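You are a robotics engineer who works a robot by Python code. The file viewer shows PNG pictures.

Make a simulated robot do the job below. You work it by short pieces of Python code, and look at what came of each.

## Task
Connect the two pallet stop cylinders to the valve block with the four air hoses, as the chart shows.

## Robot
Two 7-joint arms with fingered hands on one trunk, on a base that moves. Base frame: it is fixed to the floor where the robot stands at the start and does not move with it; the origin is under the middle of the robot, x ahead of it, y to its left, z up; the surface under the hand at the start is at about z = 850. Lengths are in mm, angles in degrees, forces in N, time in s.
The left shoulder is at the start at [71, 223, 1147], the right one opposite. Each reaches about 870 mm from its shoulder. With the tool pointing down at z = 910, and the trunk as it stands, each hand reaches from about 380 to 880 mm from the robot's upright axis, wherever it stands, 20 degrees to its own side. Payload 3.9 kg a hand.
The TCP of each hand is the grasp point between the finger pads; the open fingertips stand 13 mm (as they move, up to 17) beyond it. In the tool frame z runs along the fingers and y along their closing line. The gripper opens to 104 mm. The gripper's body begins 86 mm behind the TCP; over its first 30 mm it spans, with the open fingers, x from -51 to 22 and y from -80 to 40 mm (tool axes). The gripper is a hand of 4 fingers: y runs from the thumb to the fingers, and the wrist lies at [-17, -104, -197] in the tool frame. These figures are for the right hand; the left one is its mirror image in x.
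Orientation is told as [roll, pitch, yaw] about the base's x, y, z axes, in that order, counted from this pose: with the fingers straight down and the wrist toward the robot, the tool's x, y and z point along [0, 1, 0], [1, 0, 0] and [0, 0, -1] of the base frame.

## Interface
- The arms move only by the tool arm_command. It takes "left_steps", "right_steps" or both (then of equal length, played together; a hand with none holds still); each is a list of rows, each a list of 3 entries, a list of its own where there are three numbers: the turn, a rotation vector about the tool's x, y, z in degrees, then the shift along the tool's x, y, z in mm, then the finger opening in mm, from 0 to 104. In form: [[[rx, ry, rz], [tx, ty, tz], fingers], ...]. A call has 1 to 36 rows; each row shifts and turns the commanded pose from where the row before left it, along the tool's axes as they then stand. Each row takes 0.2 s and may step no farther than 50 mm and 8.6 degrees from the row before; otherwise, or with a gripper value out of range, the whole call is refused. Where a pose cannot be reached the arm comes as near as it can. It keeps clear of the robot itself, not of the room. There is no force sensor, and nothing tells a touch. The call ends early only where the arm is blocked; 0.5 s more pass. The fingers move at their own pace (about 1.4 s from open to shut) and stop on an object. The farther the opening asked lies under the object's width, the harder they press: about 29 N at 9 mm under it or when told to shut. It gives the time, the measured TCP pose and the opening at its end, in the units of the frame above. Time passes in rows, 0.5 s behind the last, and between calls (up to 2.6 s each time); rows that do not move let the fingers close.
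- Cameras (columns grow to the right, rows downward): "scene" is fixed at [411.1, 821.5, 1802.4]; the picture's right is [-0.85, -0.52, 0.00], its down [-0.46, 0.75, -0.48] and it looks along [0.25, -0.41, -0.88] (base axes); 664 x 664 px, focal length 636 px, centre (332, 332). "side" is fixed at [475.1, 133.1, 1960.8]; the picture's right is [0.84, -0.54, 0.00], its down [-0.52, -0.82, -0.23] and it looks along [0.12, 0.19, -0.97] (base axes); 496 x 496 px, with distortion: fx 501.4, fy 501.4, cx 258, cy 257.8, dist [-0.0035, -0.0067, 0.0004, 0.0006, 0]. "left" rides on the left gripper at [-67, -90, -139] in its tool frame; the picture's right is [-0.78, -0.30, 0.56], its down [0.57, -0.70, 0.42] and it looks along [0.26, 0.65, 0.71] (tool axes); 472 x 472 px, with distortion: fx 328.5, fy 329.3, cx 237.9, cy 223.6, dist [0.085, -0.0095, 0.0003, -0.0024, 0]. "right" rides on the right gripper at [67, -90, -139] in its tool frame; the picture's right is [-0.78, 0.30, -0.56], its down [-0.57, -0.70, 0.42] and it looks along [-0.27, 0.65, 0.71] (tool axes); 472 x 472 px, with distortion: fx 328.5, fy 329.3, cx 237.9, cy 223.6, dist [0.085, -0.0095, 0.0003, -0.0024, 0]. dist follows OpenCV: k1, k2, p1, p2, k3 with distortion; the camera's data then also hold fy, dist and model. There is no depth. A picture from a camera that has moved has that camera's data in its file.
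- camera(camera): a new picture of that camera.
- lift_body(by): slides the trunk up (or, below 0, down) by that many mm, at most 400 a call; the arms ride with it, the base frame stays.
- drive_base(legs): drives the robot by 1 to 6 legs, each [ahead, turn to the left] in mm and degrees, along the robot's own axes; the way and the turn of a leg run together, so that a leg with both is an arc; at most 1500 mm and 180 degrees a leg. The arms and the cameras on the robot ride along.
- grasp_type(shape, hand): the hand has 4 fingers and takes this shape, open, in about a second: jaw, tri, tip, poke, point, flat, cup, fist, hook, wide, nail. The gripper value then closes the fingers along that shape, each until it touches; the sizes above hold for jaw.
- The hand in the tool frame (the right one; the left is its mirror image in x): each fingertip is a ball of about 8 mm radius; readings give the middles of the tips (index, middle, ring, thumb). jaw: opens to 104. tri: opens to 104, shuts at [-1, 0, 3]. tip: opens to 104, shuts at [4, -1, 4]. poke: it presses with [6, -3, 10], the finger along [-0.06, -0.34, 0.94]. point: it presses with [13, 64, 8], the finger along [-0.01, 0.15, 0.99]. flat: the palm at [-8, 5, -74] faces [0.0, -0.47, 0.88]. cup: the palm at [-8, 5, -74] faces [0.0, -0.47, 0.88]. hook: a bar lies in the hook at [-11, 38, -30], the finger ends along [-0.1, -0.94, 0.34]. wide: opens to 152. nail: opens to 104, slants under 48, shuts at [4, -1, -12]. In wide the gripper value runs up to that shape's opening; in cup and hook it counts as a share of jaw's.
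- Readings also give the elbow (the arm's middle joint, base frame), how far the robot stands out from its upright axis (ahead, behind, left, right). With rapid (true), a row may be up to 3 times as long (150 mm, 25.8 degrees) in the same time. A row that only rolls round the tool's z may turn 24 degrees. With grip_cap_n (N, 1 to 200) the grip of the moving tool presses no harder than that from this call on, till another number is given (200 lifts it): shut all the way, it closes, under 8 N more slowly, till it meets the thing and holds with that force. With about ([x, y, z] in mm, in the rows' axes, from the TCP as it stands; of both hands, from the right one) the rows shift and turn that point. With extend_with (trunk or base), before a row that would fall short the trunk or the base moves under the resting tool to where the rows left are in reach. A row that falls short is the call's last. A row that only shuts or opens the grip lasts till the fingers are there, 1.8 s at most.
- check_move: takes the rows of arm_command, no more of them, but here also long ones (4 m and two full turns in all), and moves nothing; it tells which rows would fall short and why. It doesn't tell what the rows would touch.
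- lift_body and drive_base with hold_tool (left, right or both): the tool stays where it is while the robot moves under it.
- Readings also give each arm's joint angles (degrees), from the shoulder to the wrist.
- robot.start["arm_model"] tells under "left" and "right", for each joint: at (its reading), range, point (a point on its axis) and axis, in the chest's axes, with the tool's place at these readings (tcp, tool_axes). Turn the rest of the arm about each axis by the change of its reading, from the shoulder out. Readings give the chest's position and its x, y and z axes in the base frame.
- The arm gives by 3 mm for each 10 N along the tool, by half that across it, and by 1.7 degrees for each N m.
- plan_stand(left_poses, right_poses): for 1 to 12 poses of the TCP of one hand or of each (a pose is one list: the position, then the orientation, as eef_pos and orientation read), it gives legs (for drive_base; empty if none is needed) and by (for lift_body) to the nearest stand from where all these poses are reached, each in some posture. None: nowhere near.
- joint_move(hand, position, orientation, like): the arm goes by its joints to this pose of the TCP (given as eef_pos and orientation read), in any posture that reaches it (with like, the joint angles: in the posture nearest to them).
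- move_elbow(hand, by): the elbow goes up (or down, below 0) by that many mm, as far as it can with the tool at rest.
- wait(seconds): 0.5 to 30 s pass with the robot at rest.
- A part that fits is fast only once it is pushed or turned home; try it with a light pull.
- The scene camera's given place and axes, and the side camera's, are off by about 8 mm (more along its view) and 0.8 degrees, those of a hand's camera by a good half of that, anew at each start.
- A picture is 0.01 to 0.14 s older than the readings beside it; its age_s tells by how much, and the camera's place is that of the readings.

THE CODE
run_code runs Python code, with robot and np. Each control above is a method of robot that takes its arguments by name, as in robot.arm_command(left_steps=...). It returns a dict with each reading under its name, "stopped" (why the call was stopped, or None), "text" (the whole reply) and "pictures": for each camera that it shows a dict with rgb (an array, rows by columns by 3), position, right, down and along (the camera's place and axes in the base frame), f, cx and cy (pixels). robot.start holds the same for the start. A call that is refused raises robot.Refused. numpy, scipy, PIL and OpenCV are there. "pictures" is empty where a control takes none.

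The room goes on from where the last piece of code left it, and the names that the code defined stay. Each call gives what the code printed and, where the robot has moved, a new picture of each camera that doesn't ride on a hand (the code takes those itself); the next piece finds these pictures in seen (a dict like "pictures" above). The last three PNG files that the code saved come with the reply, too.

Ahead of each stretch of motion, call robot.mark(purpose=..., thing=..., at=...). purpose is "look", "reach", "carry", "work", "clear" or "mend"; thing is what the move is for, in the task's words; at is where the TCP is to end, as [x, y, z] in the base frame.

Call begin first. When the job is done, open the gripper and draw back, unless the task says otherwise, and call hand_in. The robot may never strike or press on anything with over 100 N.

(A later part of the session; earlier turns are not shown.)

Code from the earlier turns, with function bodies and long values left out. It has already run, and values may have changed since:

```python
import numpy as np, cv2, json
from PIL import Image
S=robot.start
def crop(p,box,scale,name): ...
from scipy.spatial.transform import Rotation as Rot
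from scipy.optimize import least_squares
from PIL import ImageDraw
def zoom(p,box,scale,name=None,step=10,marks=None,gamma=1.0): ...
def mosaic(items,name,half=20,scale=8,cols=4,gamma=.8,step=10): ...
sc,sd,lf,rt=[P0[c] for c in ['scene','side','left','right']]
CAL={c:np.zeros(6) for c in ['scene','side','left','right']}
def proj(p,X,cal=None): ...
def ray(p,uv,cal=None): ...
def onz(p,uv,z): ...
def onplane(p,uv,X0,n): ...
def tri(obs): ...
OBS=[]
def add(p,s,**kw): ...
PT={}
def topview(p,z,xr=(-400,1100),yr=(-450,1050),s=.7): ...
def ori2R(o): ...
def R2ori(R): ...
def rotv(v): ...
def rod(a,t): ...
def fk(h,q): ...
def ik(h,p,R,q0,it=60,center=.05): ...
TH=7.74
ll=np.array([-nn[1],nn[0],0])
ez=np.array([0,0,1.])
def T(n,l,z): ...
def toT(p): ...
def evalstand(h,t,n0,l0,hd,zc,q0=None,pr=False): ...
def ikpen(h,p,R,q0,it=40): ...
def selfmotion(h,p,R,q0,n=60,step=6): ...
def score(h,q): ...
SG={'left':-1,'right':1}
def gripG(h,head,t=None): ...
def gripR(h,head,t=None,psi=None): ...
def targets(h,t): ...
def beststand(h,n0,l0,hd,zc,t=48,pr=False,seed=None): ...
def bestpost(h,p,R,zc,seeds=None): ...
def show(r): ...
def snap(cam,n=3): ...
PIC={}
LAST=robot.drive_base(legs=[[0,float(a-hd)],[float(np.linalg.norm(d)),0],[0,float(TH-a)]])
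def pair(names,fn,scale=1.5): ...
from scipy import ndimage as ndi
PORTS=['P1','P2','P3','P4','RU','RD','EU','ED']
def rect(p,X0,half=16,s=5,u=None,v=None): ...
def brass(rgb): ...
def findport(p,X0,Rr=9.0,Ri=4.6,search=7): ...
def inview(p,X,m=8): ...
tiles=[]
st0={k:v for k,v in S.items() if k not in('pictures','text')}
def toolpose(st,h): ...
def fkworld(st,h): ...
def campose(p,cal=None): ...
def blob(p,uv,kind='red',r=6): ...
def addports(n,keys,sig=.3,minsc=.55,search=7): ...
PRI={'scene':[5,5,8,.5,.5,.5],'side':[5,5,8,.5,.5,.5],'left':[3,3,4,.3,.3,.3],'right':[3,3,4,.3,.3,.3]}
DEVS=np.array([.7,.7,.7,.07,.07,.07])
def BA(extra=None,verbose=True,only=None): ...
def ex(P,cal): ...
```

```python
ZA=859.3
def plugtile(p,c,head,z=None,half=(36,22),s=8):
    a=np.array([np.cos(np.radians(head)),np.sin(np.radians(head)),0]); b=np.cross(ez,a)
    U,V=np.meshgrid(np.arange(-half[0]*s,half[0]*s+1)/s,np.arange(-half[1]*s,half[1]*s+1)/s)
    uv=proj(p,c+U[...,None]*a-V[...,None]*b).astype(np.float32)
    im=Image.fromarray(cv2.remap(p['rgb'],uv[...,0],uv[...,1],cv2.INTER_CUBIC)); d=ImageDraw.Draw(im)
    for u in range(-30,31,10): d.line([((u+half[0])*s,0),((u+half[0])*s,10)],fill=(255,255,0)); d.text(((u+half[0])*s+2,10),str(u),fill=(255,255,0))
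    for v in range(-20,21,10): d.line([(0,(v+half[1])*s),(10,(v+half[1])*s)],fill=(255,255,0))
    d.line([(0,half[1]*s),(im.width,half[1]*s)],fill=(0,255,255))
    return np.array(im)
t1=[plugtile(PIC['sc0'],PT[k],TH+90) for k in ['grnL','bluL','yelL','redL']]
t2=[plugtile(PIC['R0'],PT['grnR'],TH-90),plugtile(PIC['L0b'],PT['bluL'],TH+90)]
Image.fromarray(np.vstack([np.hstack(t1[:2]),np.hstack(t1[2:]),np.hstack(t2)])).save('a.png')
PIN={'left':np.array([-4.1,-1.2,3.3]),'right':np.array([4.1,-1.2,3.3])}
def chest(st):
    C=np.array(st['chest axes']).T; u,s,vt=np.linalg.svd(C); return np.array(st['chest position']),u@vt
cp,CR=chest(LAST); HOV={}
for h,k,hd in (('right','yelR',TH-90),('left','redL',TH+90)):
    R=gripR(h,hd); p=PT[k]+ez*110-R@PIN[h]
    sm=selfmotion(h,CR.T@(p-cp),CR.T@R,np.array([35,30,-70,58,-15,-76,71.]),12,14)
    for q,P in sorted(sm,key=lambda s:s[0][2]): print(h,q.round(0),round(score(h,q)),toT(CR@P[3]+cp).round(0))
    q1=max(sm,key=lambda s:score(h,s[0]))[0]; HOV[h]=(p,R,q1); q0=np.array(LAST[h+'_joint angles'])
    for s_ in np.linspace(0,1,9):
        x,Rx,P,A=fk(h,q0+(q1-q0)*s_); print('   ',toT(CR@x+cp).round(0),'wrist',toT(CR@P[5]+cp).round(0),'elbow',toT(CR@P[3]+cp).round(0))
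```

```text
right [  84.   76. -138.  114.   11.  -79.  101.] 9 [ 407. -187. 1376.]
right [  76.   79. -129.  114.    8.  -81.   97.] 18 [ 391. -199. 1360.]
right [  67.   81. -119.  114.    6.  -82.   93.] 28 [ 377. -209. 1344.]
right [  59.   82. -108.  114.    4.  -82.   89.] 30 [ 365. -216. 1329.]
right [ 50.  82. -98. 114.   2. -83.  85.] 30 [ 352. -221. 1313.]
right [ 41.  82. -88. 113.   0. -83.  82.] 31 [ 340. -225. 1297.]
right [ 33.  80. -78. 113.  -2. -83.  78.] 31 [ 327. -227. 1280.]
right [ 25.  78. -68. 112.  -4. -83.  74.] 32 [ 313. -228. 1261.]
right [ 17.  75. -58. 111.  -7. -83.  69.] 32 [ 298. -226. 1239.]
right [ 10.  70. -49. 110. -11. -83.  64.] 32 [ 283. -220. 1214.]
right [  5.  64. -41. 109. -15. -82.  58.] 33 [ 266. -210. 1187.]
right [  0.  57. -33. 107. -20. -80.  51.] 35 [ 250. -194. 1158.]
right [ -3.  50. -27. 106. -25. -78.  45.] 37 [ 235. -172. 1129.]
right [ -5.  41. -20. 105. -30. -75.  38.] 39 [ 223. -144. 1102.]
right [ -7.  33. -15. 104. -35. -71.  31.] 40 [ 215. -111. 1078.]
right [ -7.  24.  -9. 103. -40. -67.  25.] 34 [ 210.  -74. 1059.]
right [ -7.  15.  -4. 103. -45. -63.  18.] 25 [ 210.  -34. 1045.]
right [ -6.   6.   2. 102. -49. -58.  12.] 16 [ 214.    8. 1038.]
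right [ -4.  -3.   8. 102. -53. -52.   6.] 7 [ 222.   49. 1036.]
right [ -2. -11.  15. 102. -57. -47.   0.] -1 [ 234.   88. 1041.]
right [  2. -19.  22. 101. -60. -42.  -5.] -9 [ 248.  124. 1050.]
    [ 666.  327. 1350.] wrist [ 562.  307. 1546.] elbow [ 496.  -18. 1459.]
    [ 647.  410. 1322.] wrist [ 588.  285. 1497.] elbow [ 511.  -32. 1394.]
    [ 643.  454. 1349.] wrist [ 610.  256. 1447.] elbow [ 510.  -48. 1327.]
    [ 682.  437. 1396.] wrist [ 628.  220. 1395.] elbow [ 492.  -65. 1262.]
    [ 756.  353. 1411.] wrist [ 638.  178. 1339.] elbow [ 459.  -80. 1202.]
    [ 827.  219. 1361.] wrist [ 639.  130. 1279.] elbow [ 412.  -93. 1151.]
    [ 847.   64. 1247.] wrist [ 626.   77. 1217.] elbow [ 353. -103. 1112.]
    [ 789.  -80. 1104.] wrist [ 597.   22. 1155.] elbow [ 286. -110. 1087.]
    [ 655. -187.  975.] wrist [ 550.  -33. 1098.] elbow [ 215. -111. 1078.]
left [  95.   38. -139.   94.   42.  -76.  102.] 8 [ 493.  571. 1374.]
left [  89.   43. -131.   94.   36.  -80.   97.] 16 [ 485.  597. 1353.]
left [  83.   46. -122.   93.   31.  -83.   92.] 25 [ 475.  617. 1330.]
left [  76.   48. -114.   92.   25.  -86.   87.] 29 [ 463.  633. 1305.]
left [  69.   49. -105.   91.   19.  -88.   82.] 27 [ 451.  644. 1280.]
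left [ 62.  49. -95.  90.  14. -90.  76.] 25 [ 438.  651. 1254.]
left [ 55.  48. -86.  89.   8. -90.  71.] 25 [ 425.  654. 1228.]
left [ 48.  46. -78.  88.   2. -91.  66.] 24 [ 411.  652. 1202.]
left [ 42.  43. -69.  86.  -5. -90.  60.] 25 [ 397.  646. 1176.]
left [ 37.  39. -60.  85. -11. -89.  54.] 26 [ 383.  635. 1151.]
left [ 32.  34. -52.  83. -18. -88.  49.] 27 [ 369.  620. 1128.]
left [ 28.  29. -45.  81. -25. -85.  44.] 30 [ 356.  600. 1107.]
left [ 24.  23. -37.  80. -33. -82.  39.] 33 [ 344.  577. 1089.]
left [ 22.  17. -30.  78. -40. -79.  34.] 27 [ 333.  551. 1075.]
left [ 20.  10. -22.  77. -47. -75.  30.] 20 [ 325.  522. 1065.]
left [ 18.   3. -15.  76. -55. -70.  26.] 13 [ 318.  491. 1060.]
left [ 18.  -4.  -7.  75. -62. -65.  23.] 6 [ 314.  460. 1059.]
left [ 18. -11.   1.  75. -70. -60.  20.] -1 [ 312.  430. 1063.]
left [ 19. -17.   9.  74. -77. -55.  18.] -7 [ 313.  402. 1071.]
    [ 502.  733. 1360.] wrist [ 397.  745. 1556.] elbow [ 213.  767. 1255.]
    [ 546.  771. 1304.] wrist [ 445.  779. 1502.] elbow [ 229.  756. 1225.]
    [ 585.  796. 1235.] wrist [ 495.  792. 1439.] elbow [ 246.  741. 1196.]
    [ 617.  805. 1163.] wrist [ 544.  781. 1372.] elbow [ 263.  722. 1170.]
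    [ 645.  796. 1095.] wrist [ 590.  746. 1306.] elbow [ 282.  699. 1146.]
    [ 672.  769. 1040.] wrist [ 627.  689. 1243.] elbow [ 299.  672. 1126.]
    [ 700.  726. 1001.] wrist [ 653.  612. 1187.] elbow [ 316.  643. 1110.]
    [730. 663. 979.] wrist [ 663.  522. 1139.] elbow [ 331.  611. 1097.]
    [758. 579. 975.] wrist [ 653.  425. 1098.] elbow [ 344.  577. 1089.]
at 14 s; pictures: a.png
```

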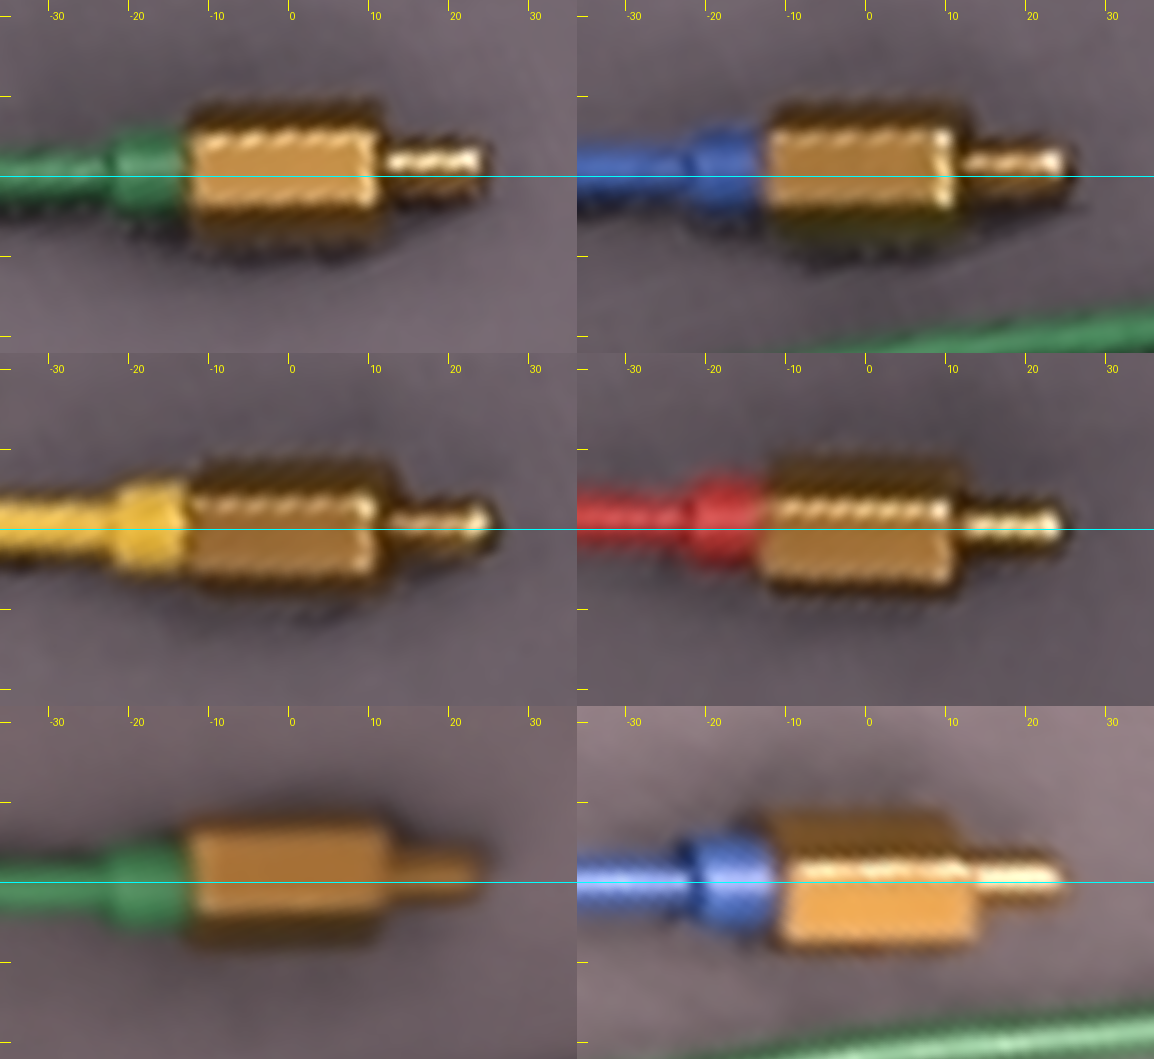

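```python
CMD={}
LIKE={'right':[5,64,-41,109,-15,-82,58],'left':[32,34,-52,83,-18,-88,49]}
p,R,_=HOV['left']
robot.mark(purpose='reach',thing='red air hose, left end',at=p.round().tolist())
LAST=robot.joint_move(hand='left',position=p.tolist(),orientation=R2ori(R).tolist(),like=LIKE['left']); show(LAST); CMD['left']=(p.copy(),R.copy())
print('cmd',p,R2ori(R))
p,R,_=HOV['right']
robot.mark(purpose='reach',thing='yellow air hose, right end',at=p.round().tolist())
LAST=robot.grasp_type(shape='tip',hand='right')
try:
    LAST=robot.joint_move(hand='right',position=p.tolist(),orientation=R2ori(R).tolist(),like=LIKE['right']); show(LAST); CMD['right']=(p.copy(),R.copy())
    print('cmd',p,R2ori(R))
except robot.Refused as e: print('refused',e)
def take(n,cam,k=3):
    PIC[n]=snap(cam,k); PIC[n]['name']=n; return PIC[n]
take('L3','left'); take('R3','right'); pair(['L3','R3'],'a.png')
```

```text
stopped None | time_s 16.9 | left_eef_pos [673.2, 675.2, 975.0] | left_orientation [47.2, -11.4, 18.0] | left_gripper_width 27.8 | left_shape tip | left_fingertips [[-9.5, 21.1, 4.1], [10.9, -3.8, -44.7], [29.5, -6.8, -53.7], [0.3, -22.3, 2.7]] | left_joint angles [30.5, 33.0, -50.1, 82.5, -20.6, -87.2, 47.4] | left_elbow [276.3, 658.5, 1121.9] | right_eef_pos [615.9, 411.8, 1349.5] | right_orientation [0.0, 0.0, 10.0] | right_gripper_width 103.7 | right_shape jaw | right_fingertips [[12.0, 59.5, 3.1], [-11.1, 60.2, 3.1], [-34.7, 60.3, 0.1], [0.9, -59.9, 0.7]] | right_joint angles [104.3, 43.4, -60.7, 87.9, -104.7, 95.1, -115.1] | right_elbow [494.0, 49.1, 1458.1] | robot x, y, heading [105.8, 274.3, 9.8] | chest position [99.9, 275.1, 1326.4] | 
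cmd [673.41 675.45 974.71] [ 46.97 -11.31  18.11]
stopped None | time_s 21.9 | left_eef_pos [673.1, 675.7, 974.6] | left_orientation [47.2, -11.4, 18.0] | left_gripper_width 27.8 | left_shape tip | left_fingertips [[-9.5, 21.1, 4.1], [10.9, -3.8, -44.7], [29.5, -6.8, -53.7], [0.3, -22.3, 2.7]] | left_joint angles [30.5, 33.0, -50.0, 82.4, -20.6, -87.1, 47.4] | left_elbow [275.4, 658.9, 1122.9] | right_eef_pos [674.0, -95.6, 974.9] | right_orientation [-46.9, -11.3, -2.5] | right_gripper_width 98.0 | right_shape tip | right_fingertips [[11.9, 57.3, 2.9], [-10.8, -3.6, -44.9], [-28.8, -7.0, -53.9], [0.9, -59.9, 0.7]] | right_joint angles [2.9, 62.5, -38.4, 108.4, -16.4, -81.0, 55.9] | right_elbow [288.2, -171.0, 1177.6] | robot x, y, heading [105.8, 274.3, 9.8] | chest position [99.6, 275.1, 1326.9] | 
cmd [674.15 -96.7  974.69] [-46.97 -11.31  -2.63]
at 22 s; pictures: scene, side, a.png
```

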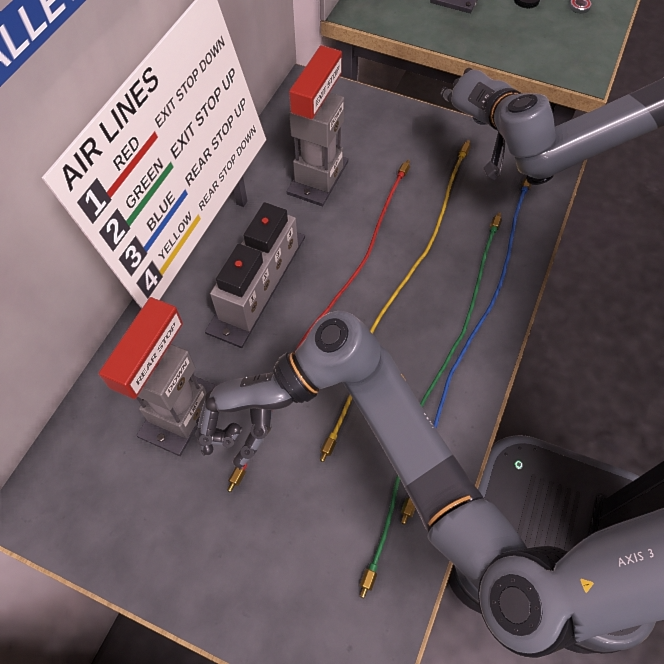

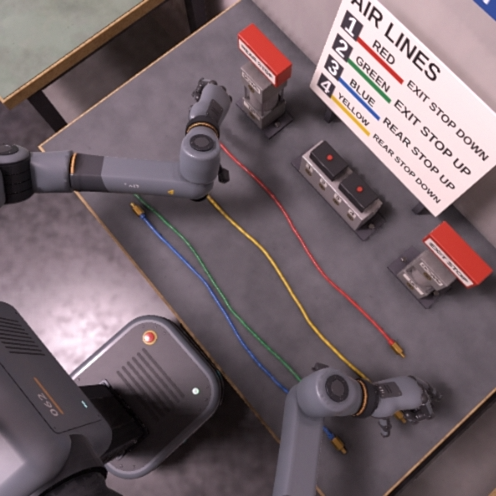

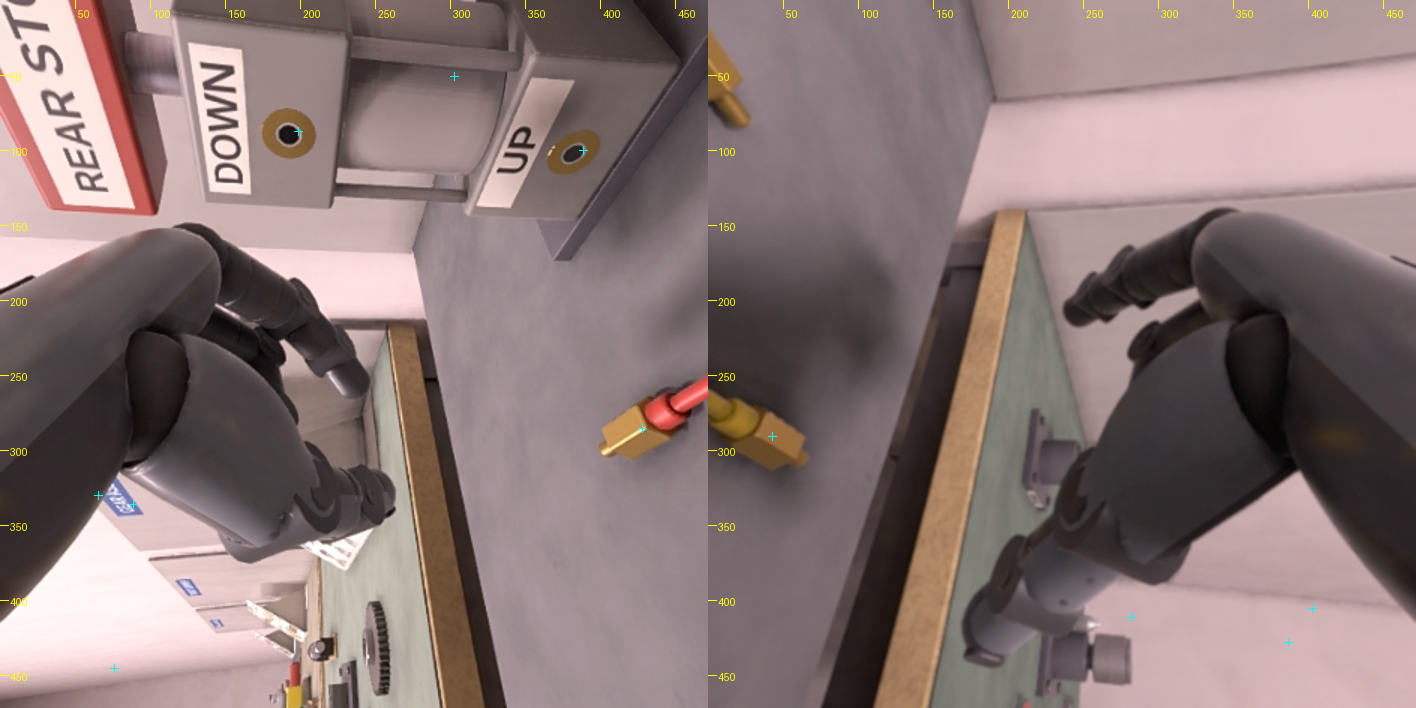

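```python
zoom(PIC['L3'],(385,240,472,320),10,'a.png',gamma=.8)
zoom(PIC['R3'],(0,245,87,325),10,'b.png',gamma=.7)
addports('L3',['RU','RD'])
ims=[rect(PIC['L3'],findport(PIC['L3'],PT[k],10,5)[2],16,15)[0] for k in ('RD','RU')]
Image.fromarray(np.hstack(ims)).save('c.png')
```

```text
L3 RU 0.99 [1.77 3.28]; L3 RD 0.99 [1.7  3.44];
at 22 s; pictures: a.png, b.png, c.png
```

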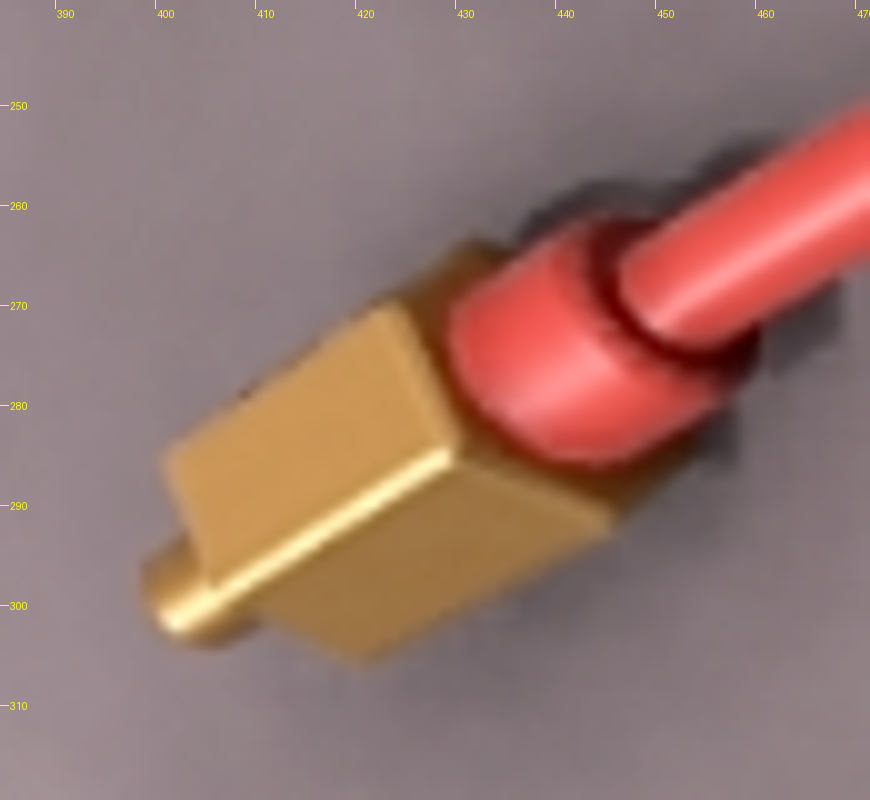

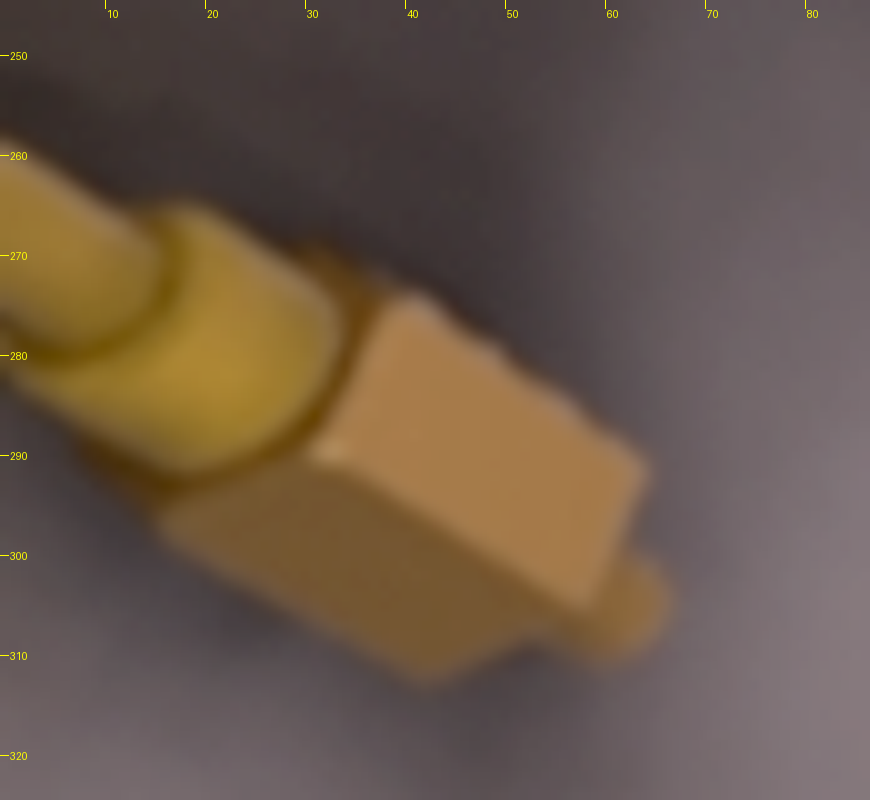

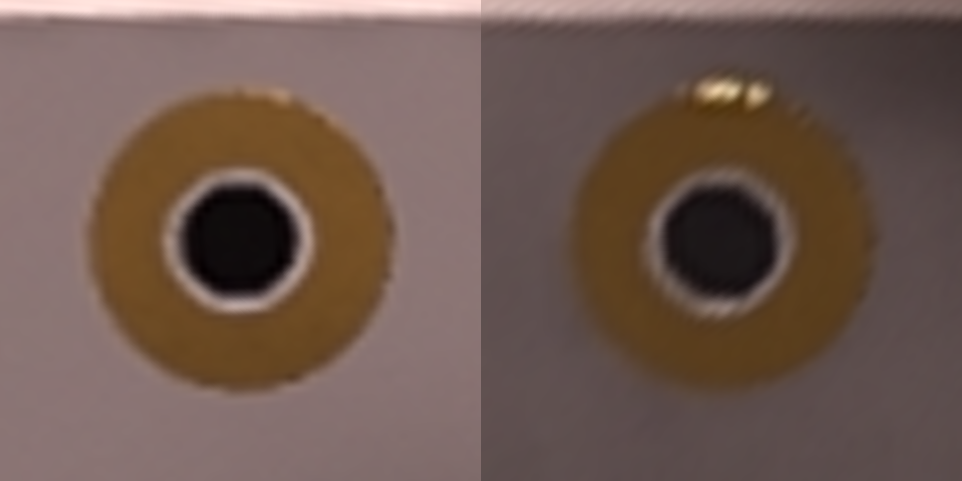

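```python
DIM=dict(hl=12.,Rc=9.2,sl=13.,sr=3.4,cl=10.,cr=6.,hr=3.7)
def plugR(yaw,pitch,roll): return Rot.from_euler('ZYX',[yaw,-pitch,roll],degrees=True).as_matrix()
def occluded(Pl,cl,D,eps=.25):
    # sample along each ray toward the camera
    d=cl-Pl; d/=np.linalg.norm(d,axis=1)[:,None]; s=np.arange(.8,70,.6)
    Q=Pl[:,None]+d[:,None]*s[None,:,None]; u=Q[...,0]; rr=np.hypot(Q[...,1],Q[...,2])
    an=np.radians(np.arange(30,210,60)); hx=np.abs(Q[...,1,None]*np.cos(an)+Q[...,2,None]*np.sin(an)).max(-1)
    ins=((np.abs(u)<D['hl']-eps)&(hx<D['Rc']*.866-eps))|((u>D['hl'])&(u<D['hl']+D['sl']-eps)&(rr<D['sr']-eps))|((u<-D['hl'])&(u>-D['hl']-D['cl']+eps)&(rr<D['cr']-eps))|((u<-D['hl']-D['cl'])&(rr<D['hr']+1.2))
    return ins.any(1)
def modelpts(cl,D):
    P=[];Tn=[]; an=np.radians(np.arange(0,420,60)); V=np.c_[np.zeros(7),np.cos(an),np.sin(an)]*D['Rc']; ex_=np.array([1.,0,0])
    for i in range(6):
        for s in np.linspace(-.82,.82,12): P.append(V[i]+ex_*s*D['hl']); Tn.append(ex_)
        for e in (-1,1):
            for s in np.linspace(.2,.8,5): P.append(V[i]*(1-s)+V[i+1]*s+ex_*e*D['hl']); Tn.append(V[i+1]-V[i])
    a0=np.arctan2(cl[2],cl[1]); dist=np.hypot(cl[1],cl[2])
    for r,u0,u1,n in ((D['sr'],D['hl'],D['hl']+D['sl'],7),(D['cr'],-D['hl']-D['cl'],-D['hl'],5)):
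        for sg in (-1,1):
            a=a0+sg*np.arccos(min(1,r/dist))
            for s in np.linspace(.15,.85,n): P.append([u0+(u1-u0)*s,r*np.cos(a),r*np.sin(a)]); Tn.append(ex_)
    for r,u,n in ((D['sr']-.3,D['hl']+D['sl'],14),(D['cr'],-D['hl'],24),(D['cr'],-D['hl']-D['cl'],24)):
        for a in np.linspace(0,2*np.pi,n,endpoint=False): P.append([u,r*np.cos(a),r*np.sin(a)]); Tn.append([0,-np.sin(a),np.cos(a)])
    P=np.array(P,float); Tn=np.array(Tn,float); return P,Tn/np.linalg.norm(Tn,axis=1)[:,None]
def edgefind(p,uv,nv,rng):
    f=np.sqrt(p['rgb'].astype(np.float32)); s=np.arange(-rng-1,rng+1.01,.25); tv=np.c_[-nv[:,1],nv[:,0]]
    pr=0
    for k in (-.8,0,.8):
        q=(uv[:,None]+nv[:,None]*s[None,:,None]+tv[:,None]*k).astype(np.float32); pr=pr+cv2.remap(f,q[...,0],q[...,1],cv2.INTER_CUBIC)/3
    g=ndi.gaussian_filter1d(pr,2,axis=1,order=1)*4; gm=g.mean(-1,keepdims=True)
    g=np.sqrt((gm**2).sum(-1)*1.5+4*((g-gm)**2).sum(-1))
    w=g*np.exp(-.5*(s/(rng*1.1))**2); i=w[:,4:-4].argmax(1)+4; ar=np.arange(len(i))
    for _ in range(3): i=np.clip(i+np.where(g[ar,i+1]>g[ar,i],1,np.where(g[ar,i-1]>g[ar,i],-1,0)),1,len(s)-2)
    a,b,c=g[ar,i-1],g[ar,i],g[ar,i+1]; ok=(b>=a)&(b>=c)
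    off=s[i]+.25*np.clip(.5*(a-c)/(a-2*b+c-1e-9),-1,1)
    return off,np.where(ok,np.clip((b-.12)/.4,0,1),0)
def fitplug(views,x0,sig,D=None,fitdim=False,rngs=(4,3,2,1.5,1.5),frame=None,masks=None):
    # x=(centre xyz, yaw,pitch,roll) in frame(p) -> (origin,R); default world
    D=dict(D or DIM); x=np.array(x0,float); x0=x.copy(); dk=['hl','Rc','sl','sr','cl','cr']
    def W(p,x,Pl):
        X=x[:3]+Pl@plugR(*x[3:6]).T
        if frame: o,R=frame(p); X=o+X@R.T
        return X
    for rng in rngs:
        data=[]
        for vi,p in enumerate(views):
            c=campose(p)[0]
            if frame: o,R=frame(p); c=(c-o)@R
            cl=(c-x[:3])@plugR(*x[3:6]); Pl,Tl=modelpts(cl,D); vis=~occluded(Pl,cl,D)
            uv=proj(p,W(p,x,Pl)); t=proj(p,W(p,x,Pl+Tl*.1))-uv; t/=np.linalg.norm(t,axis=1)[:,None]+1e-9; nv=np.c_[-t[:,1],t[:,0]]
            n=p['rgb'].shape[0]; vis&=(uv>3).all(1)&(uv<n-4).all(1)
            if masks and masks[vi] is not None:
                ii=np.clip(uv.round().astype(int),0,n-1); vis&=masks[vi][ii[:,1],ii[:,0]]
            off,w=edgefind(p,uv,nv,rng if p['cam'] in SG else min(rng,1.5)); data.append((p,cl,vis,uv+nv*off[:,None],nv,w*vis))
        def f(z):
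            Dz=dict(D); 
            if fitdim: Dz.update(zip(dk,z[6:]))
            r=[]
            for p,cl,vis,m,nv,w in data:
                Pl=modelpts(cl,Dz)[0] if fitdim else cache[id(p)]
                r.append(((proj(p,W(p,z,Pl))-m)*nv).sum(1)*w/.6)
            return np.concatenate(r+[(z[:6]-x0)/sig]+([(z[6:]-[DIM[k] for k in dk])/.5] if fitdim else []))
        cache={id(d[0]):modelpts(d[1],D)[0] for d in data}
        s=least_squares(f,np.r_[x,[D[k] for k in dk]] if fitdim else x,loss='cauchy',f_scale=1.3,max_nfev=20); x=s.x[:6]
        if fitdim: D.update(zip(dk,s.x[6:]))
    sg=np.sqrt(np.diag(np.linalg.inv(s.jac.T@s.jac)))
    ims=[]
    for p,cl,vis,m,nv,w in data:
        uv=proj(p,W(p,x,modelpts(cl,D)[0])); c=proj(p,W(p,x,np.zeros((1,3))))[0]; half=45 if p['cam'] in SG else 18; scl=450/(2*half)
        box=(int(c[0])-half,int(c[1])-half,int(c[0])+half,int(c[1])+half); im=zoom(p,box,scl,None,20,None,.75); d=ImageDraw.Draw(im)
        for a,b,v,ww in zip(uv,m,vis,w):
            if v:
                A=(a-box[:2]+.5)*scl; d.ellipse([A[0]-1.2,A[1]-1.2,A[0]+1.2,A[1]+1.2],fill=(0,255,255) if ww>.2 and np.linalg.norm(a-b)<1.2 else (0,0,255))
        ims.append(np.array(im))
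    return x,sg,D,ims
def saveims(ims,fn,cols=3):
    ims=list(ims); cols=min(cols,len(ims))
    while len(ims)%cols: ims.append(ims[0]*0)
    Image.fromarray(np.vstack([np.hstack(ims[i:i+cols]) for i in range(0,len(ims),cols)])).save(fn)
BA(ex,only=['RU','RD','redL','yelR'])
out=[]
for n,k,hd in (('L3','redL',TH+90),('R3','yelR',TH-90)):
    x,sg,D,ims=fitplug([PIC[n]],np.r_[PT[k],hd,0,0],np.array([3,3,.05,3,.1,.1]),fitdim=True,rngs=(6,5,4,3,2,1.5,1.5)); print(k,toT(x[:3]),x[3:]-[hd,0,0],sg,{a:round(float(b),2) for a,b in D.items()}); out+=ims
saveims(out,'a.png')
```

```text
scene [-2.2   2.9   7.01  0.05 -0.2  -0.17] [3.09 2.79 2.37 0.14 0.18 0.16]
side [ 0.57  4.72  6.73 -0.56 -0.04  0.02] [3.61 3.81 3.04 0.19 0.19 0.16]
left [ 1.38 -1.8  -7.51  0.15  0.06  0.11] [1.97 2.22 1.82 0.15 0.15 0.12]
right [ 0.53 -1.12 -2.3   0.45 -0.08 -0.31] [2.19 2.3  1.95 0.2  0.17 0.14]
  dev L0 [-0.08 -0.06  0.2  -0.01 -0.01  0.02]
  dev R0 [-0.54  0.17 -0.07  0.01 -0.08 -0.06]
  dev L1 [-0.3   0.21 -0.7  -0.    0.    0.04]
  dev R1 [-0.41 -0.31 -0.19  0.04 -0.04 -0.  ]
  dev L2 [-0.09 -0.1  -0.    0.01 -0.01 -0.01]
  dev R2 [ 0.27 -0.03 -0.01  0.01  0.03 -0.  ]
  dev L3 [ 0.26 -0.03 -0.06  0.    0.01  0.  ]
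RD [852.7  521.36 997.58] [2.31 1.7  1.75] max res (0.1, 'sd0')
RU [852.68 521.36 883.46] [2.33 1.7  1.94] max res (0.2, 'sd0')
redL [757.12 577.25 862.03] [2.54 1.81 2.28] max res (0.4, 'sd0')
yelR [ 654.32 -185.94  862.01] [3.06 2.99 2.32] max res (0.3, 'R0')
redL [756.06 572.37 862.03] [-0.45  0.01 -0.03] [0.05 0.16 0.05 0.21 0.1  0.11 0.14 0.06 0.46 0.16 0.26 0.07] {'hl': 11.71, 'Rc': 8.64, 'sl': 14.97, 'sr': 0.92, 'cl': 11.7, 'cr': 5.61, 'hr': 3.7}
yelR [ 651.75 -178.87  862.01] [ 0.89 -0.01 -0.01] [0.06 0.14 0.05 0.26 0.1  0.1  0.12 0.06 0.45 0.21 0.27 0.09] {'hl': 11.95, 'Rc': 8.73, 'sl': 12.53, 'sr': 3.14, 'cl': 0.09, 'cr': 6.4, 'hr': 3.7}
at 22 s; pictures: a.png
```

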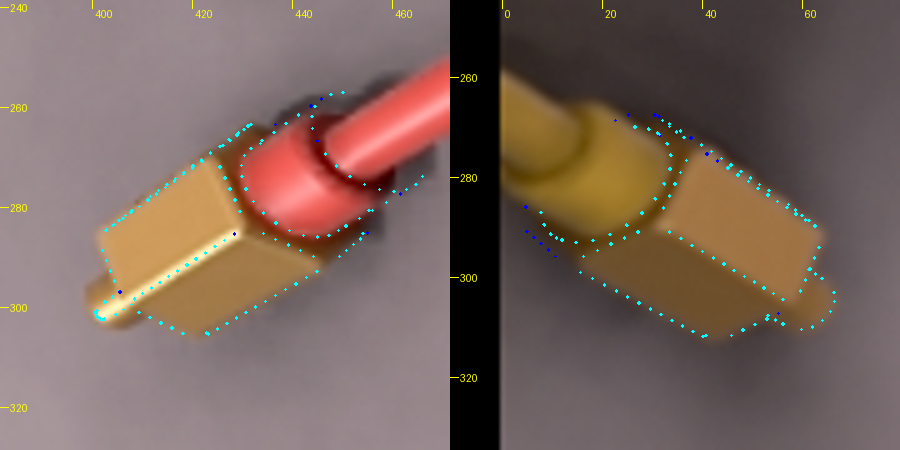

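```python
DIM.update(hl=12.,Rc=8.85,sl=13.,sr=3.3,cl=8.,cr=6.,hr=3.6)
def setobs(k,p,uv,s):
    OBS[:]=[o for o in OBS if not(o[0]==k and o[1] is p)]; OBS.append((k,p,np.array(uv,float),s))
out=[];FIT={}
for n,k,hd,c0 in (('L3','redL',TH+90,T(756.06,572.4,862)),('R3','yelR',TH-90,T(651.75,-178.9,862))):
    x,sg,D,ims=fitplug([PIC[n]],np.r_[c0,hd,0,0],np.array([5,5,5,3,.1,.1]),rngs=(2,2,1.5,1.5)); print(k,toT(x[:3]),x[3:]-[hd,0,0],sg); out+=ims
    setobs(k,PIC[n],proj(PIC[n],x[:3]),.3); FIT[k]=x
for k,hd in (('redL',TH+90),('yelL',TH+90),('grnL',TH+90),('bluL',TH+90),('redR',TH-90),('yelR',TH-90),('grnR',TH-90),('bluR',TH-90)):
    for n in ['sc0','sd0','L1','R1']:
        if (n,k) in [('sd0','bluL'),('sd0','grnR'),('sd0','bluR')] or (n=='L1' and k[-1]=='R') or (n=='R1' and k[-1]=='L'): continue
        c0=PT[k] if k!='bluR' else onz(sc,(526.8,181.8),PT['grnR'][2])
        x,sg,D,ims=fitplug([PIC[n]],np.r_[c0,hd,0,0],np.array([3,3,.1,2,.1,.1]),rngs=(1.5,1.2,1))
        print(k,n,toT(x[:3])-toT(c0),round(x[3]-hd,1),end=' | ')
        setobs(k,PIC[n],proj(PIC[n],x[:3]),.5)
    print()
BA(ex,only=PORTS+['redL','yelR','bluR'])
saveims(out,'a.png')
```

```text
redL [757.81 576.18 858.66] [-1.01  0.06 -0.02] [0.27 1.   0.77 0.25 0.13 0.1 ]
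yelR [ 653.3  -182.51  858.9 ] [0.38 0.   0.02] [0.5  0.88 0.79 0.26 0.1  0.1 ]
redL sc0 [-0.32  0.01 -0.  ] -1.9 | redL sd0 [-0.31 -2.58 -0.  ] 0.7 | redL L1 [-0.42 -2.76 -0.  ] -1.7 | 
yelL sc0 [-0.22  0.57 -0.  ] -0.1 | yelL sd0 [ 0.24 -3.2  -0.  ] 1.4 | yelL L1 [-0.08 -1.93 -0.  ] 0.5 | 
grnL sc0 [-0.69 -0.23 -0.  ] 0.7 | grnL sd0 [-0.13 -3.73 -0.  ] 3.9 | grnL L1 [ 0.38 -3.78 -0.  ] 1.4 | 
bluL sc0 [-0.66  1.02 -0.  ] 0.2 | bluL L1 [ 0.37 -2.1  -0.01] -0.8 | 
redR sc0 [-0.15  4.17 -0.  ] -0.9 | redR sd0 [ 0.26  1.49 -0.  ] 0.0 | redR R1 [-1.36  1.96 -0.  ] -0.8 | 
yelR sc0 [-1.16  3.61 -0.  ] 0.2 | yelR sd0 [-0.64  2.59  0.  ] 1.4 | yelR R1 [-2.05  3.19 -0.  ] 0.8 | 
grnR sc0 [-0.73  2.25 -0.01] 2.4 | grnR R1 [-0.3   2.54 -0.  ] 2.1 | 
bluR sc0 [-0.3   5.19 -0.  ] 0.2 | bluR R1 [-0.75  3.34 -0.01] 1.8 | 
scene [-2.56  3.07  7.66  0.08 -0.19 -0.21] [2.93 2.59 2.05 0.13 0.15 0.13]
side [ 0.67  4.76  5.85 -0.54 -0.05  0.06] [3.45 3.68 2.72 0.18 0.17 0.13]
left [ 0.79 -1.5  -7.66  0.21  0.07  0.16] [1.66 2.16 1.57 0.14 0.14 0.11]
right [ 1.96 -0.83 -1.95  0.5  -0.16 -0.34] [2.13 2.14 1.46 0.14 0.15 0.14]
  dev L0 [ 0.14 -0.04  0.41 -0.04  0.03 -0.09]
  dev R0 [-1.07  0.06 -0.04 -0.02 -0.12  0.02]
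  dev L1 [-0.62  0.32 -1.74 -0.05  0.02 -0.  ]
  dev R1 [-0.15 -0.28 -0.54  0.09 -0.05 -0.11]
  dev L2 [-0.08 -0.12 -0.01  0.01 -0.   -0.01]
  dev R2 [ 0.01 -0.08 -0.24  0.01 -0.    0.01]
  dev L3 [ 0.05  0.03  0.34  0.02 -0.    0.04]
  dev R3 [ 1.08  0.22  0.53 -0.    0.03 -0.01]
ED [853.76  -8.05 998.2 ] [2.49 2.22 1.42] max res (0.3, 'sc0')
EU [853.75  -8.04 884.18] [2.5  2.24 1.59] max res (0.3, 'sc0')
P1 [853.6  325.28 901.37] [2.33 1.75 1.62] max res (0.2, 'sc0')
P2 [853.58 279.44 901.37] [2.34 1.8  1.63] max res (0.3, 'sd0')
P3 [853.83 233.54 901.38] [2.35 1.85 1.63] max res (0.1, 'sd0')
P4 [853.96 187.56 901.38] [2.38 1.91 1.63] max res (0.2, 'sd0')
RD [852.54 521.43 998.22] [2.23 1.56 1.42] max res (0.1, 'sd0')
RU [852.5  521.51 884.2 ] [2.24 1.57 1.58] max res (0.2, 'sd0')
bluR [ 518.08 -151.29  856.55] [2.42 3.08 3.27] max res (0.4, 'R1')
redL [757.23 575.39 860.76] [2.21 1.63 1.72] max res (1.2, 'L0')
yelR [ 653.83 -184.33  860.66] [2.45 2.73 1.76] max res (1.5, 'R0')
at 22 s; pictures: a.png
```

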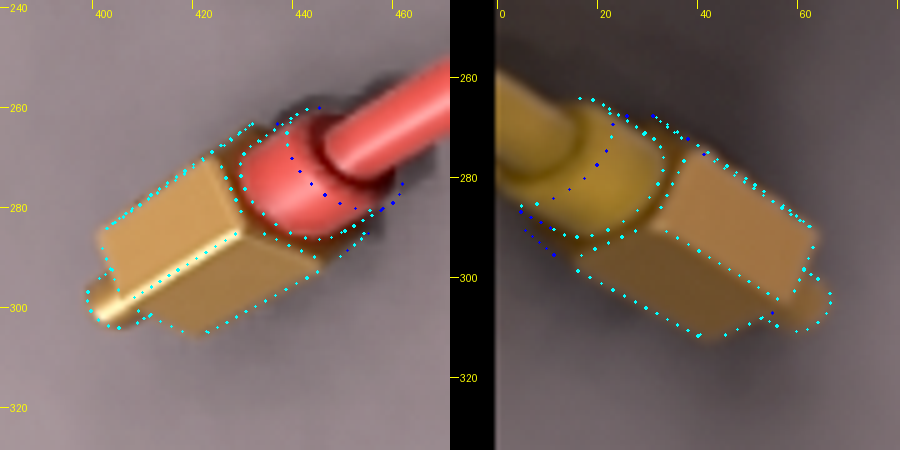

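```python
from scipy.spatial.transform import Slerp
from scipy.interpolate import PchipInterpolator
DIM.update(cl=10.5,cr=5.65)
OBS[:]=[o for o in OBS if not(o[0][:3] in('red','yel','grn','blu') and o[1]['name'] in('L0','R0'))]
GRIP={'left':30,'right':104}
def pinchpose(h,c,head,t=None,psi=None):
    R=gripR(h,head,t,psi); return (np.asarray(c,float)-R@PIN[h],R)
def densepath(h,way,start=None):
    # smooth path of the pinch point through waypoints (TCP poses); returns function of s in [0,1] and its cost length
    W=[start or CMD[h]]+list(way); P=np.array([p+R@PIN[h] for p,R in W]); Rs=Rot.from_matrix(np.array([R for p,R in W]))
    d=[max(np.linalg.norm(P[i+1]-P[i]),np.degrees((Rs[i].inv()*Rs[i+1]).magnitude())*4,1e-3) for i in range(len(W)-1)]
    s=np.r_[0,np.cumsum(d)]; L=s[-1]; s/=L
    rv=np.array([(r*Rs[0].inv()).as_rotvec() for r in Rs])
    fp=PchipInterpolator(s,P); fr=PchipInterpolator(s,rv)
    def f(u):
        R=(Rot.from_rotvec(fr(u))*Rs[0]).as_matrix(); return fp(u)-R@PIN[h],R
    return f,L
def ease(n):
    v=np.minimum(1,np.minimum(np.arange(1,n+1),np.arange(n,0,-1))/3.); return np.cumsum(v)/v.sum()
def makerows(plan,grip=None,speed=36,n=None,tail=0):
    F={h:densepath(h,w) for h,w in plan.items()}
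    N=n or max(2,int(np.ceil(max(L for f,L in F.values())/speed))+2)
    while True:
        rows={};ends={};ok=True
        for h,(f,L) in F.items():
            p,R=CMD[h]; rr=[]; g=(grip or {}).get(h,GRIP[h])
            for u in ease(N):
                p2,R2=f(min(u,1)); rv=np.degrees(Rot.from_matrix(R.T@R2).as_rotvec()); t=R.T@(p2-p)
                if np.linalg.norm(rv)>8.4 or np.linalg.norm(t)>49: ok=False
                rr.append([rv.tolist(),t.tolist(),float(g(u) if callable(g) else g)]); p,R=p2,R2
            rr+=[[[0,0,0],[0,0,0],rr[-1][2]]]*tail
            rows[h]=rr; ends[h]=(p,R)
        if ok: return rows,ends
        N+=1
LOG=[]
def report(hs=('left','right')):
    for h in hs:
        x,R=toolpose(LAST,h); p,Rc=CMD[h]
        print(h,'pinch',toT(x+R@PIN[h]),'err',toT(x-p),np.degrees(Rot.from_matrix(R@Rc.T).as_rotvec()),'w',LAST[h+'_gripper_width'],'tips',LAST[h+'_fingertips'][0],LAST[h+'_fingertips'][3],'q',np.round(LAST[h+'_joint angles']))
    print('t',LAST['time_s'],'stopped',LAST['stopped'])
def move(plan,grip=None,speed=36,n=None,tail=0,check=False,**kw):
    global LAST
    rows,ends=makerows(plan,grip,speed,n,tail)
    if check:
        print(len(next(iter(rows.values()))),'rows',robot.check_move(**{h+'_steps':r for h,r in rows.items()})['text']); return
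    LAST=robot.arm_command(**{h+'_steps':r for h,r in rows.items()},**kw)
    for h in rows: CMD[h]=ends[h]; GRIP[h]=rows[h][-1][2]
    LOG.append(({h:(CMD[h][0].copy(),CMD[h][1].copy()) for h in CMD},{k:v for k,v in LAST.items() if k!='pictures'}))
    report(list(rows))
    if LAST['stopped'] or 'short' in LAST['text']: print(LAST['text'])
def take(n,cam,k=3):
    PIC[n]=snap(cam,k); PIC[n]['name']=n; PIC[n]['cmd']={h:(CMD[h][0].copy(),CMD[h][1].copy()) for h in CMD}; return PIC[n]
for n in ('L3','R3'): PIC[n]['cmd']={h:(CMD[h][0].copy(),CMD[h][1].copy()) for h in CMD}
BA(ex,only=['redL','yelR'])
pl=pinchpose('left',PT['redL']+40*ez,TH+89); pr=pinchpose('right',PT['yelR']+40*ez,TH-89.6)
robot.mark(purpose='reach',thing='red air hose left end and yellow air hose right end',at=pr[0].round().tolist())
move({'left':[pl],'right':[pr]},grip={'right':32},n=6)
take('L4','left'); take('R4','right'); pair(['L4','R4'],'a.png')
```

```text
scene [-1.65  4.11 10.14  0.12 -0.25 -0.09] [2.96 2.65 2.09 0.13 0.15 0.13]
side [ 0.6   3.95  7.29 -0.6  -0.05  0.09] [3.45 3.65 2.72 0.18 0.17 0.13]
left [ 1.86 -2.31 -7.88  0.1   0.05  0.1 ] [1.7  2.2  1.59 0.14 0.14 0.11]
right [ 0.63 -0.57 -1.48  0.46 -0.1  -0.3 ] [2.11 2.14 1.46 0.14 0.15 0.13]
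  dev L0 [ 0.13 -0.05  0.36 -0.03 -0.02  0.02]
  dev R0 [-0.76  0.02 -0.36  0.01 -0.09 -0.05]
  dev L1 [-0.39  0.22 -1.13 -0.02 -0.01  0.05]
  dev R1 [-0.32 -0.27 -0.3   0.07 -0.06 -0.04]
  dev L2 [-0.03 -0.13 -0.02  0.01  0.   -0.01]
  dev R2 [ 0.23 -0.    0.08  0.    0.03  0.01]
  dev L3 [ 0.2  -0.04  0.01  0.    0.01 -0.  ]
  dev R3 [ 0.07  0.03  0.03 -0.    0.   -0.  ]
redL [757.99 575.83 858.22] [2.24 1.63 1.71] max res (0.2, 'L1')
yelR [ 653.61 -184.2   858.26] [2.46 2.78 1.74] max res (0.2, 'sc0')
left pinch [757.6  575.62 898.62] err [-0.4  -0.23  0.4 ] [ 0.24 -0.02  0.03] w 27.8 tips [-9.5, 21.1, 4.1] [0.3, -22.3, 2.7] q [ 29.  29. -54.  71. -24. -80.  55.]
right pinch [ 654.85 -184.79  896.82] err [ 1.24 -0.59 -1.44] [-0.03  0.01 -0.07] w 30.1 tips [8.4, 17.9, 2.8] [0.7, -20.5, 2.4] q [  5.  56. -45.  96. -23. -76.  62.]
t 23.6 stopped None
at 24 s; pictures: scene, side, a.png
```

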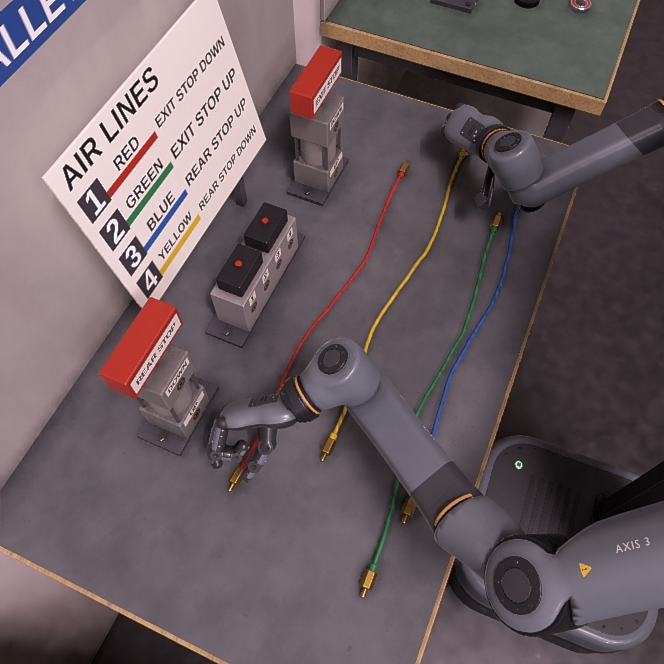

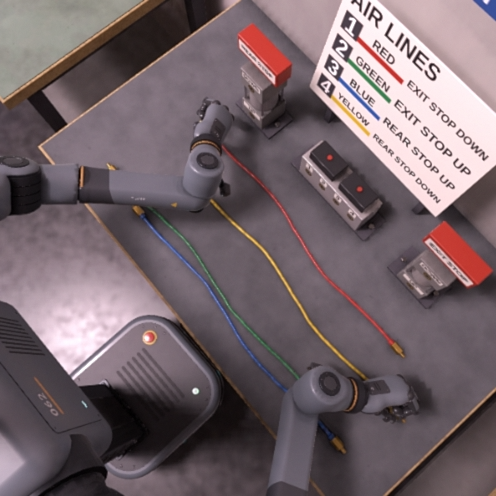

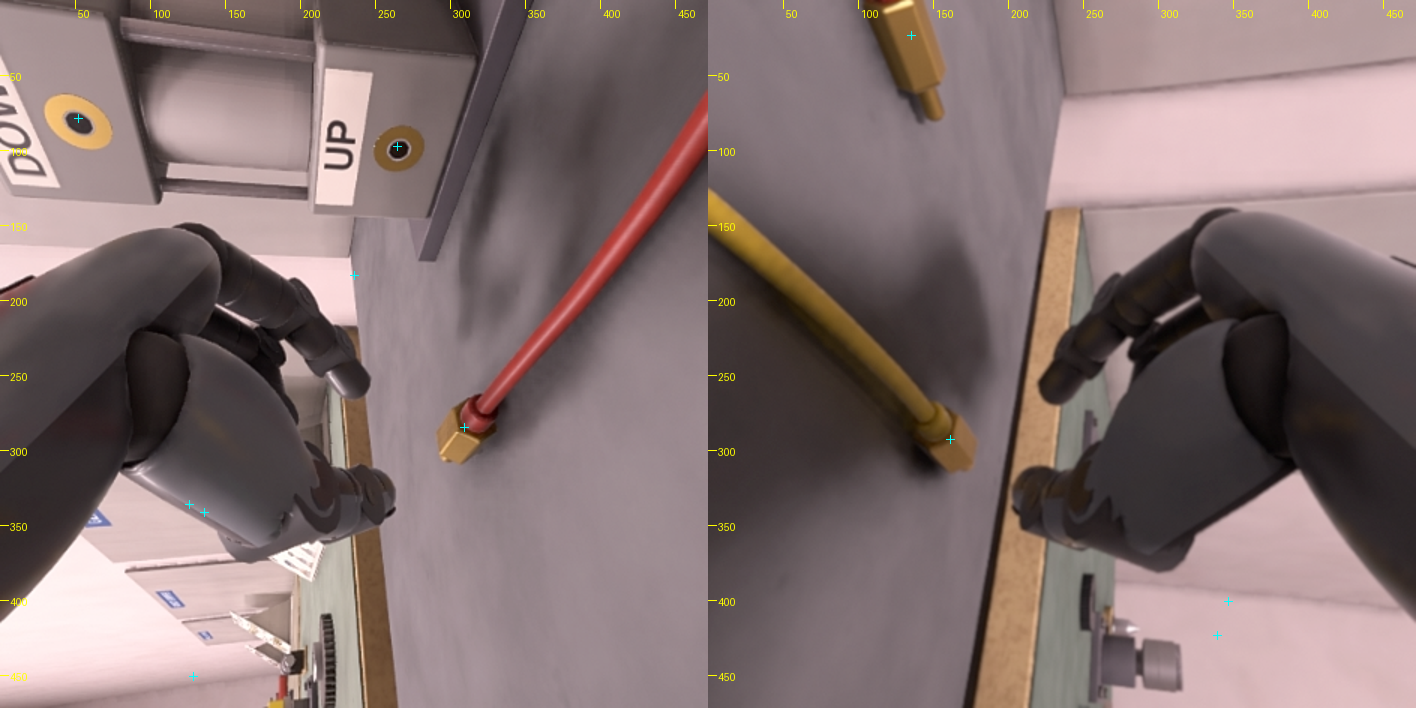

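```python
addports('L4',['RU','RD']); out=[]
for n,k,hd in (('L3','redL',TH+89),('L4','redL',TH+89),('R3','yelR',TH-89.6),('R4','yelR',TH-89.6),('R4','redR',TH-90)):
    x,sg,D,ims=fitplug([PIC[n]],np.r_[PT[k],hd,0,0],np.array([3,3,3,2,.1,.1]),rngs=(3,2,2,1.5,1.5)); print(k,toT(x[:3]),x[3:]-[hd,0,0],sg); out+=ims
    setobs(k,PIC[n],proj(PIC[n],x[:3]),.3 if k!='redR' else .5)
saveims(out,'a.png')
BA(ex,only=['redL','yelR','redR']+PORTS)
def tipmarks(p):
    h=p['cam']; x,R=p['cmd'][h]; t=np.array(p['state'][h+'_fingertips']); c=campose(p)[0]; mk=[]
    for i in (0,3):
        X=x+R@t[i]; d=(X-c)/np.linalg.norm(X-c); a=np.cross(d,ez); a/=np.linalg.norm(a); b=np.cross(d,a)
        mk+=[proj(p,X)]+[proj(p,X+8*(a*np.cos(w)+b*np.sin(w))) for w in np.arange(0,6.28,.5236)]
    return mk
zoom(PIC['L4'],(190,220,340,360),7,'b.png',marks=tipmarks(PIC['L4']),gamma=.6)
zoom(PIC['R4'],(130,220,280,360),7,'c.png',marks=tipmarks(PIC['R4']),gamma=.6)
```

```text
L4 RU 0.96 [ 1.44 -0.79]; L4 RD 0.99 [1.63 0.33]; 
redL [757.51 574.64 859.2 ] [ 0.12  0.03 -0.02] [0.21 0.78 0.61 0.21 0.1  0.1 ]
redL [757.83 579.75 857.11] [ 0.21 -0.    0.  ] [0.33 1.23 0.46 0.31 0.1  0.1 ]
yelR [ 653.49 -183.92  858.64] [-0.3  -0.02  0.03] [0.41 0.72 0.66 0.24 0.1  0.11]
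yelR [ 656.11 -190.62  854.34] [-0.11 -0.04  0.02] [0.64 1.12 0.5  0.32 0.11 0.1 ]
redR [750.3  -91.   854.11] [-0.61  0.02  0.05] [1.04 0.4  0.45 0.56 0.1  0.12]
scene [-1.84  3.44  9.59  0.11 -0.2  -0.15] [2.92 2.54 1.8  0.13 0.15 0.13]
side [ 1.27  4.25  5.94 -0.64 -0.06  0.07] [3.4  3.63 1.84 0.18 0.17 0.12]
left [ 2.31 -3.16 -8.55  0.05  0.05  0.13] [1.59 2.   1.42 0.13 0.12 0.1 ]
right [ 1.96 -0.15 -1.65  0.45 -0.15 -0.32] [1.64 2.07 1.38 0.13 0.14 0.13]
  dev L0 [ 0.23  0.03  0.33 -0.03 -0.    0.  ]
  dev R0 [-0.75  0.15 -0.21 -0.01 -0.08 -0.05]
  dev L1 [-0.32  0.21 -1.26 -0.03  0.01  0.02]
  dev R1 [-0.19 -0.24 -0.12  0.08 -0.04 -0.06]
  dev L2 [-0.08 -0.02  0.02  0.   -0.01 -0.01]
  dev R2 [ 0.12 -0.04  0.07  0.01  0.02  0.01]
  dev L3 [ 0.2   0.57 -0.15 -0.    0.02  0.03]
  dev L4 [ 0.02 -0.81  0.14  0.02 -0.01 -0.02]
  dev R3 [-0.09  0.07 -0.07 -0.   -0.   -0.  ]
  dev R4 [ 0.31 -0.02  0.03 -0.    0.01  0.01]
ED [853.81  -9.31 996.84] [2.17 1.44 1.33] max res (0.1, 'sd0')
EU [853.81  -9.33 882.49] [2.18 1.44 1.41] max res (0.2, 'sd0')
P1 [853.38 324.3  900.33] [2.13 1.32 1.5 ] max res (0.1, 'sd0')
P2 [853.35 278.44 900.33] [2.13 1.33 1.5 ] max res (0.2, 'sd0')
P3 [853.56 232.47 900.33] [2.12 1.33 1.5 ] max res (0.1, 'sd0')
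P4 [853.7  186.5  900.33] [2.14 1.35 1.5 ] max res (0.3, 'sd0')
RD [852.62 520.31 996.85] [2.08 1.3  1.33] max res (0.1, 'sd0')
RU [852.61 520.33 882.49] [2.09 1.3  1.4 ] max res (0.2, 'sd0')
redL [757.37 575.05 858.07] [2.12 1.4  1.47] max res (0.3, 'L1')
redR [745.13 -89.27 857.86] [2.31 1.3  1.51] max res (0.2, 'sc0')
yelR [ 653.59 -185.75  858.15] [2.22 1.65 1.49] max res (0.2, 'sc0')
at 24 s; pictures: a.png, b.png, c.png
```

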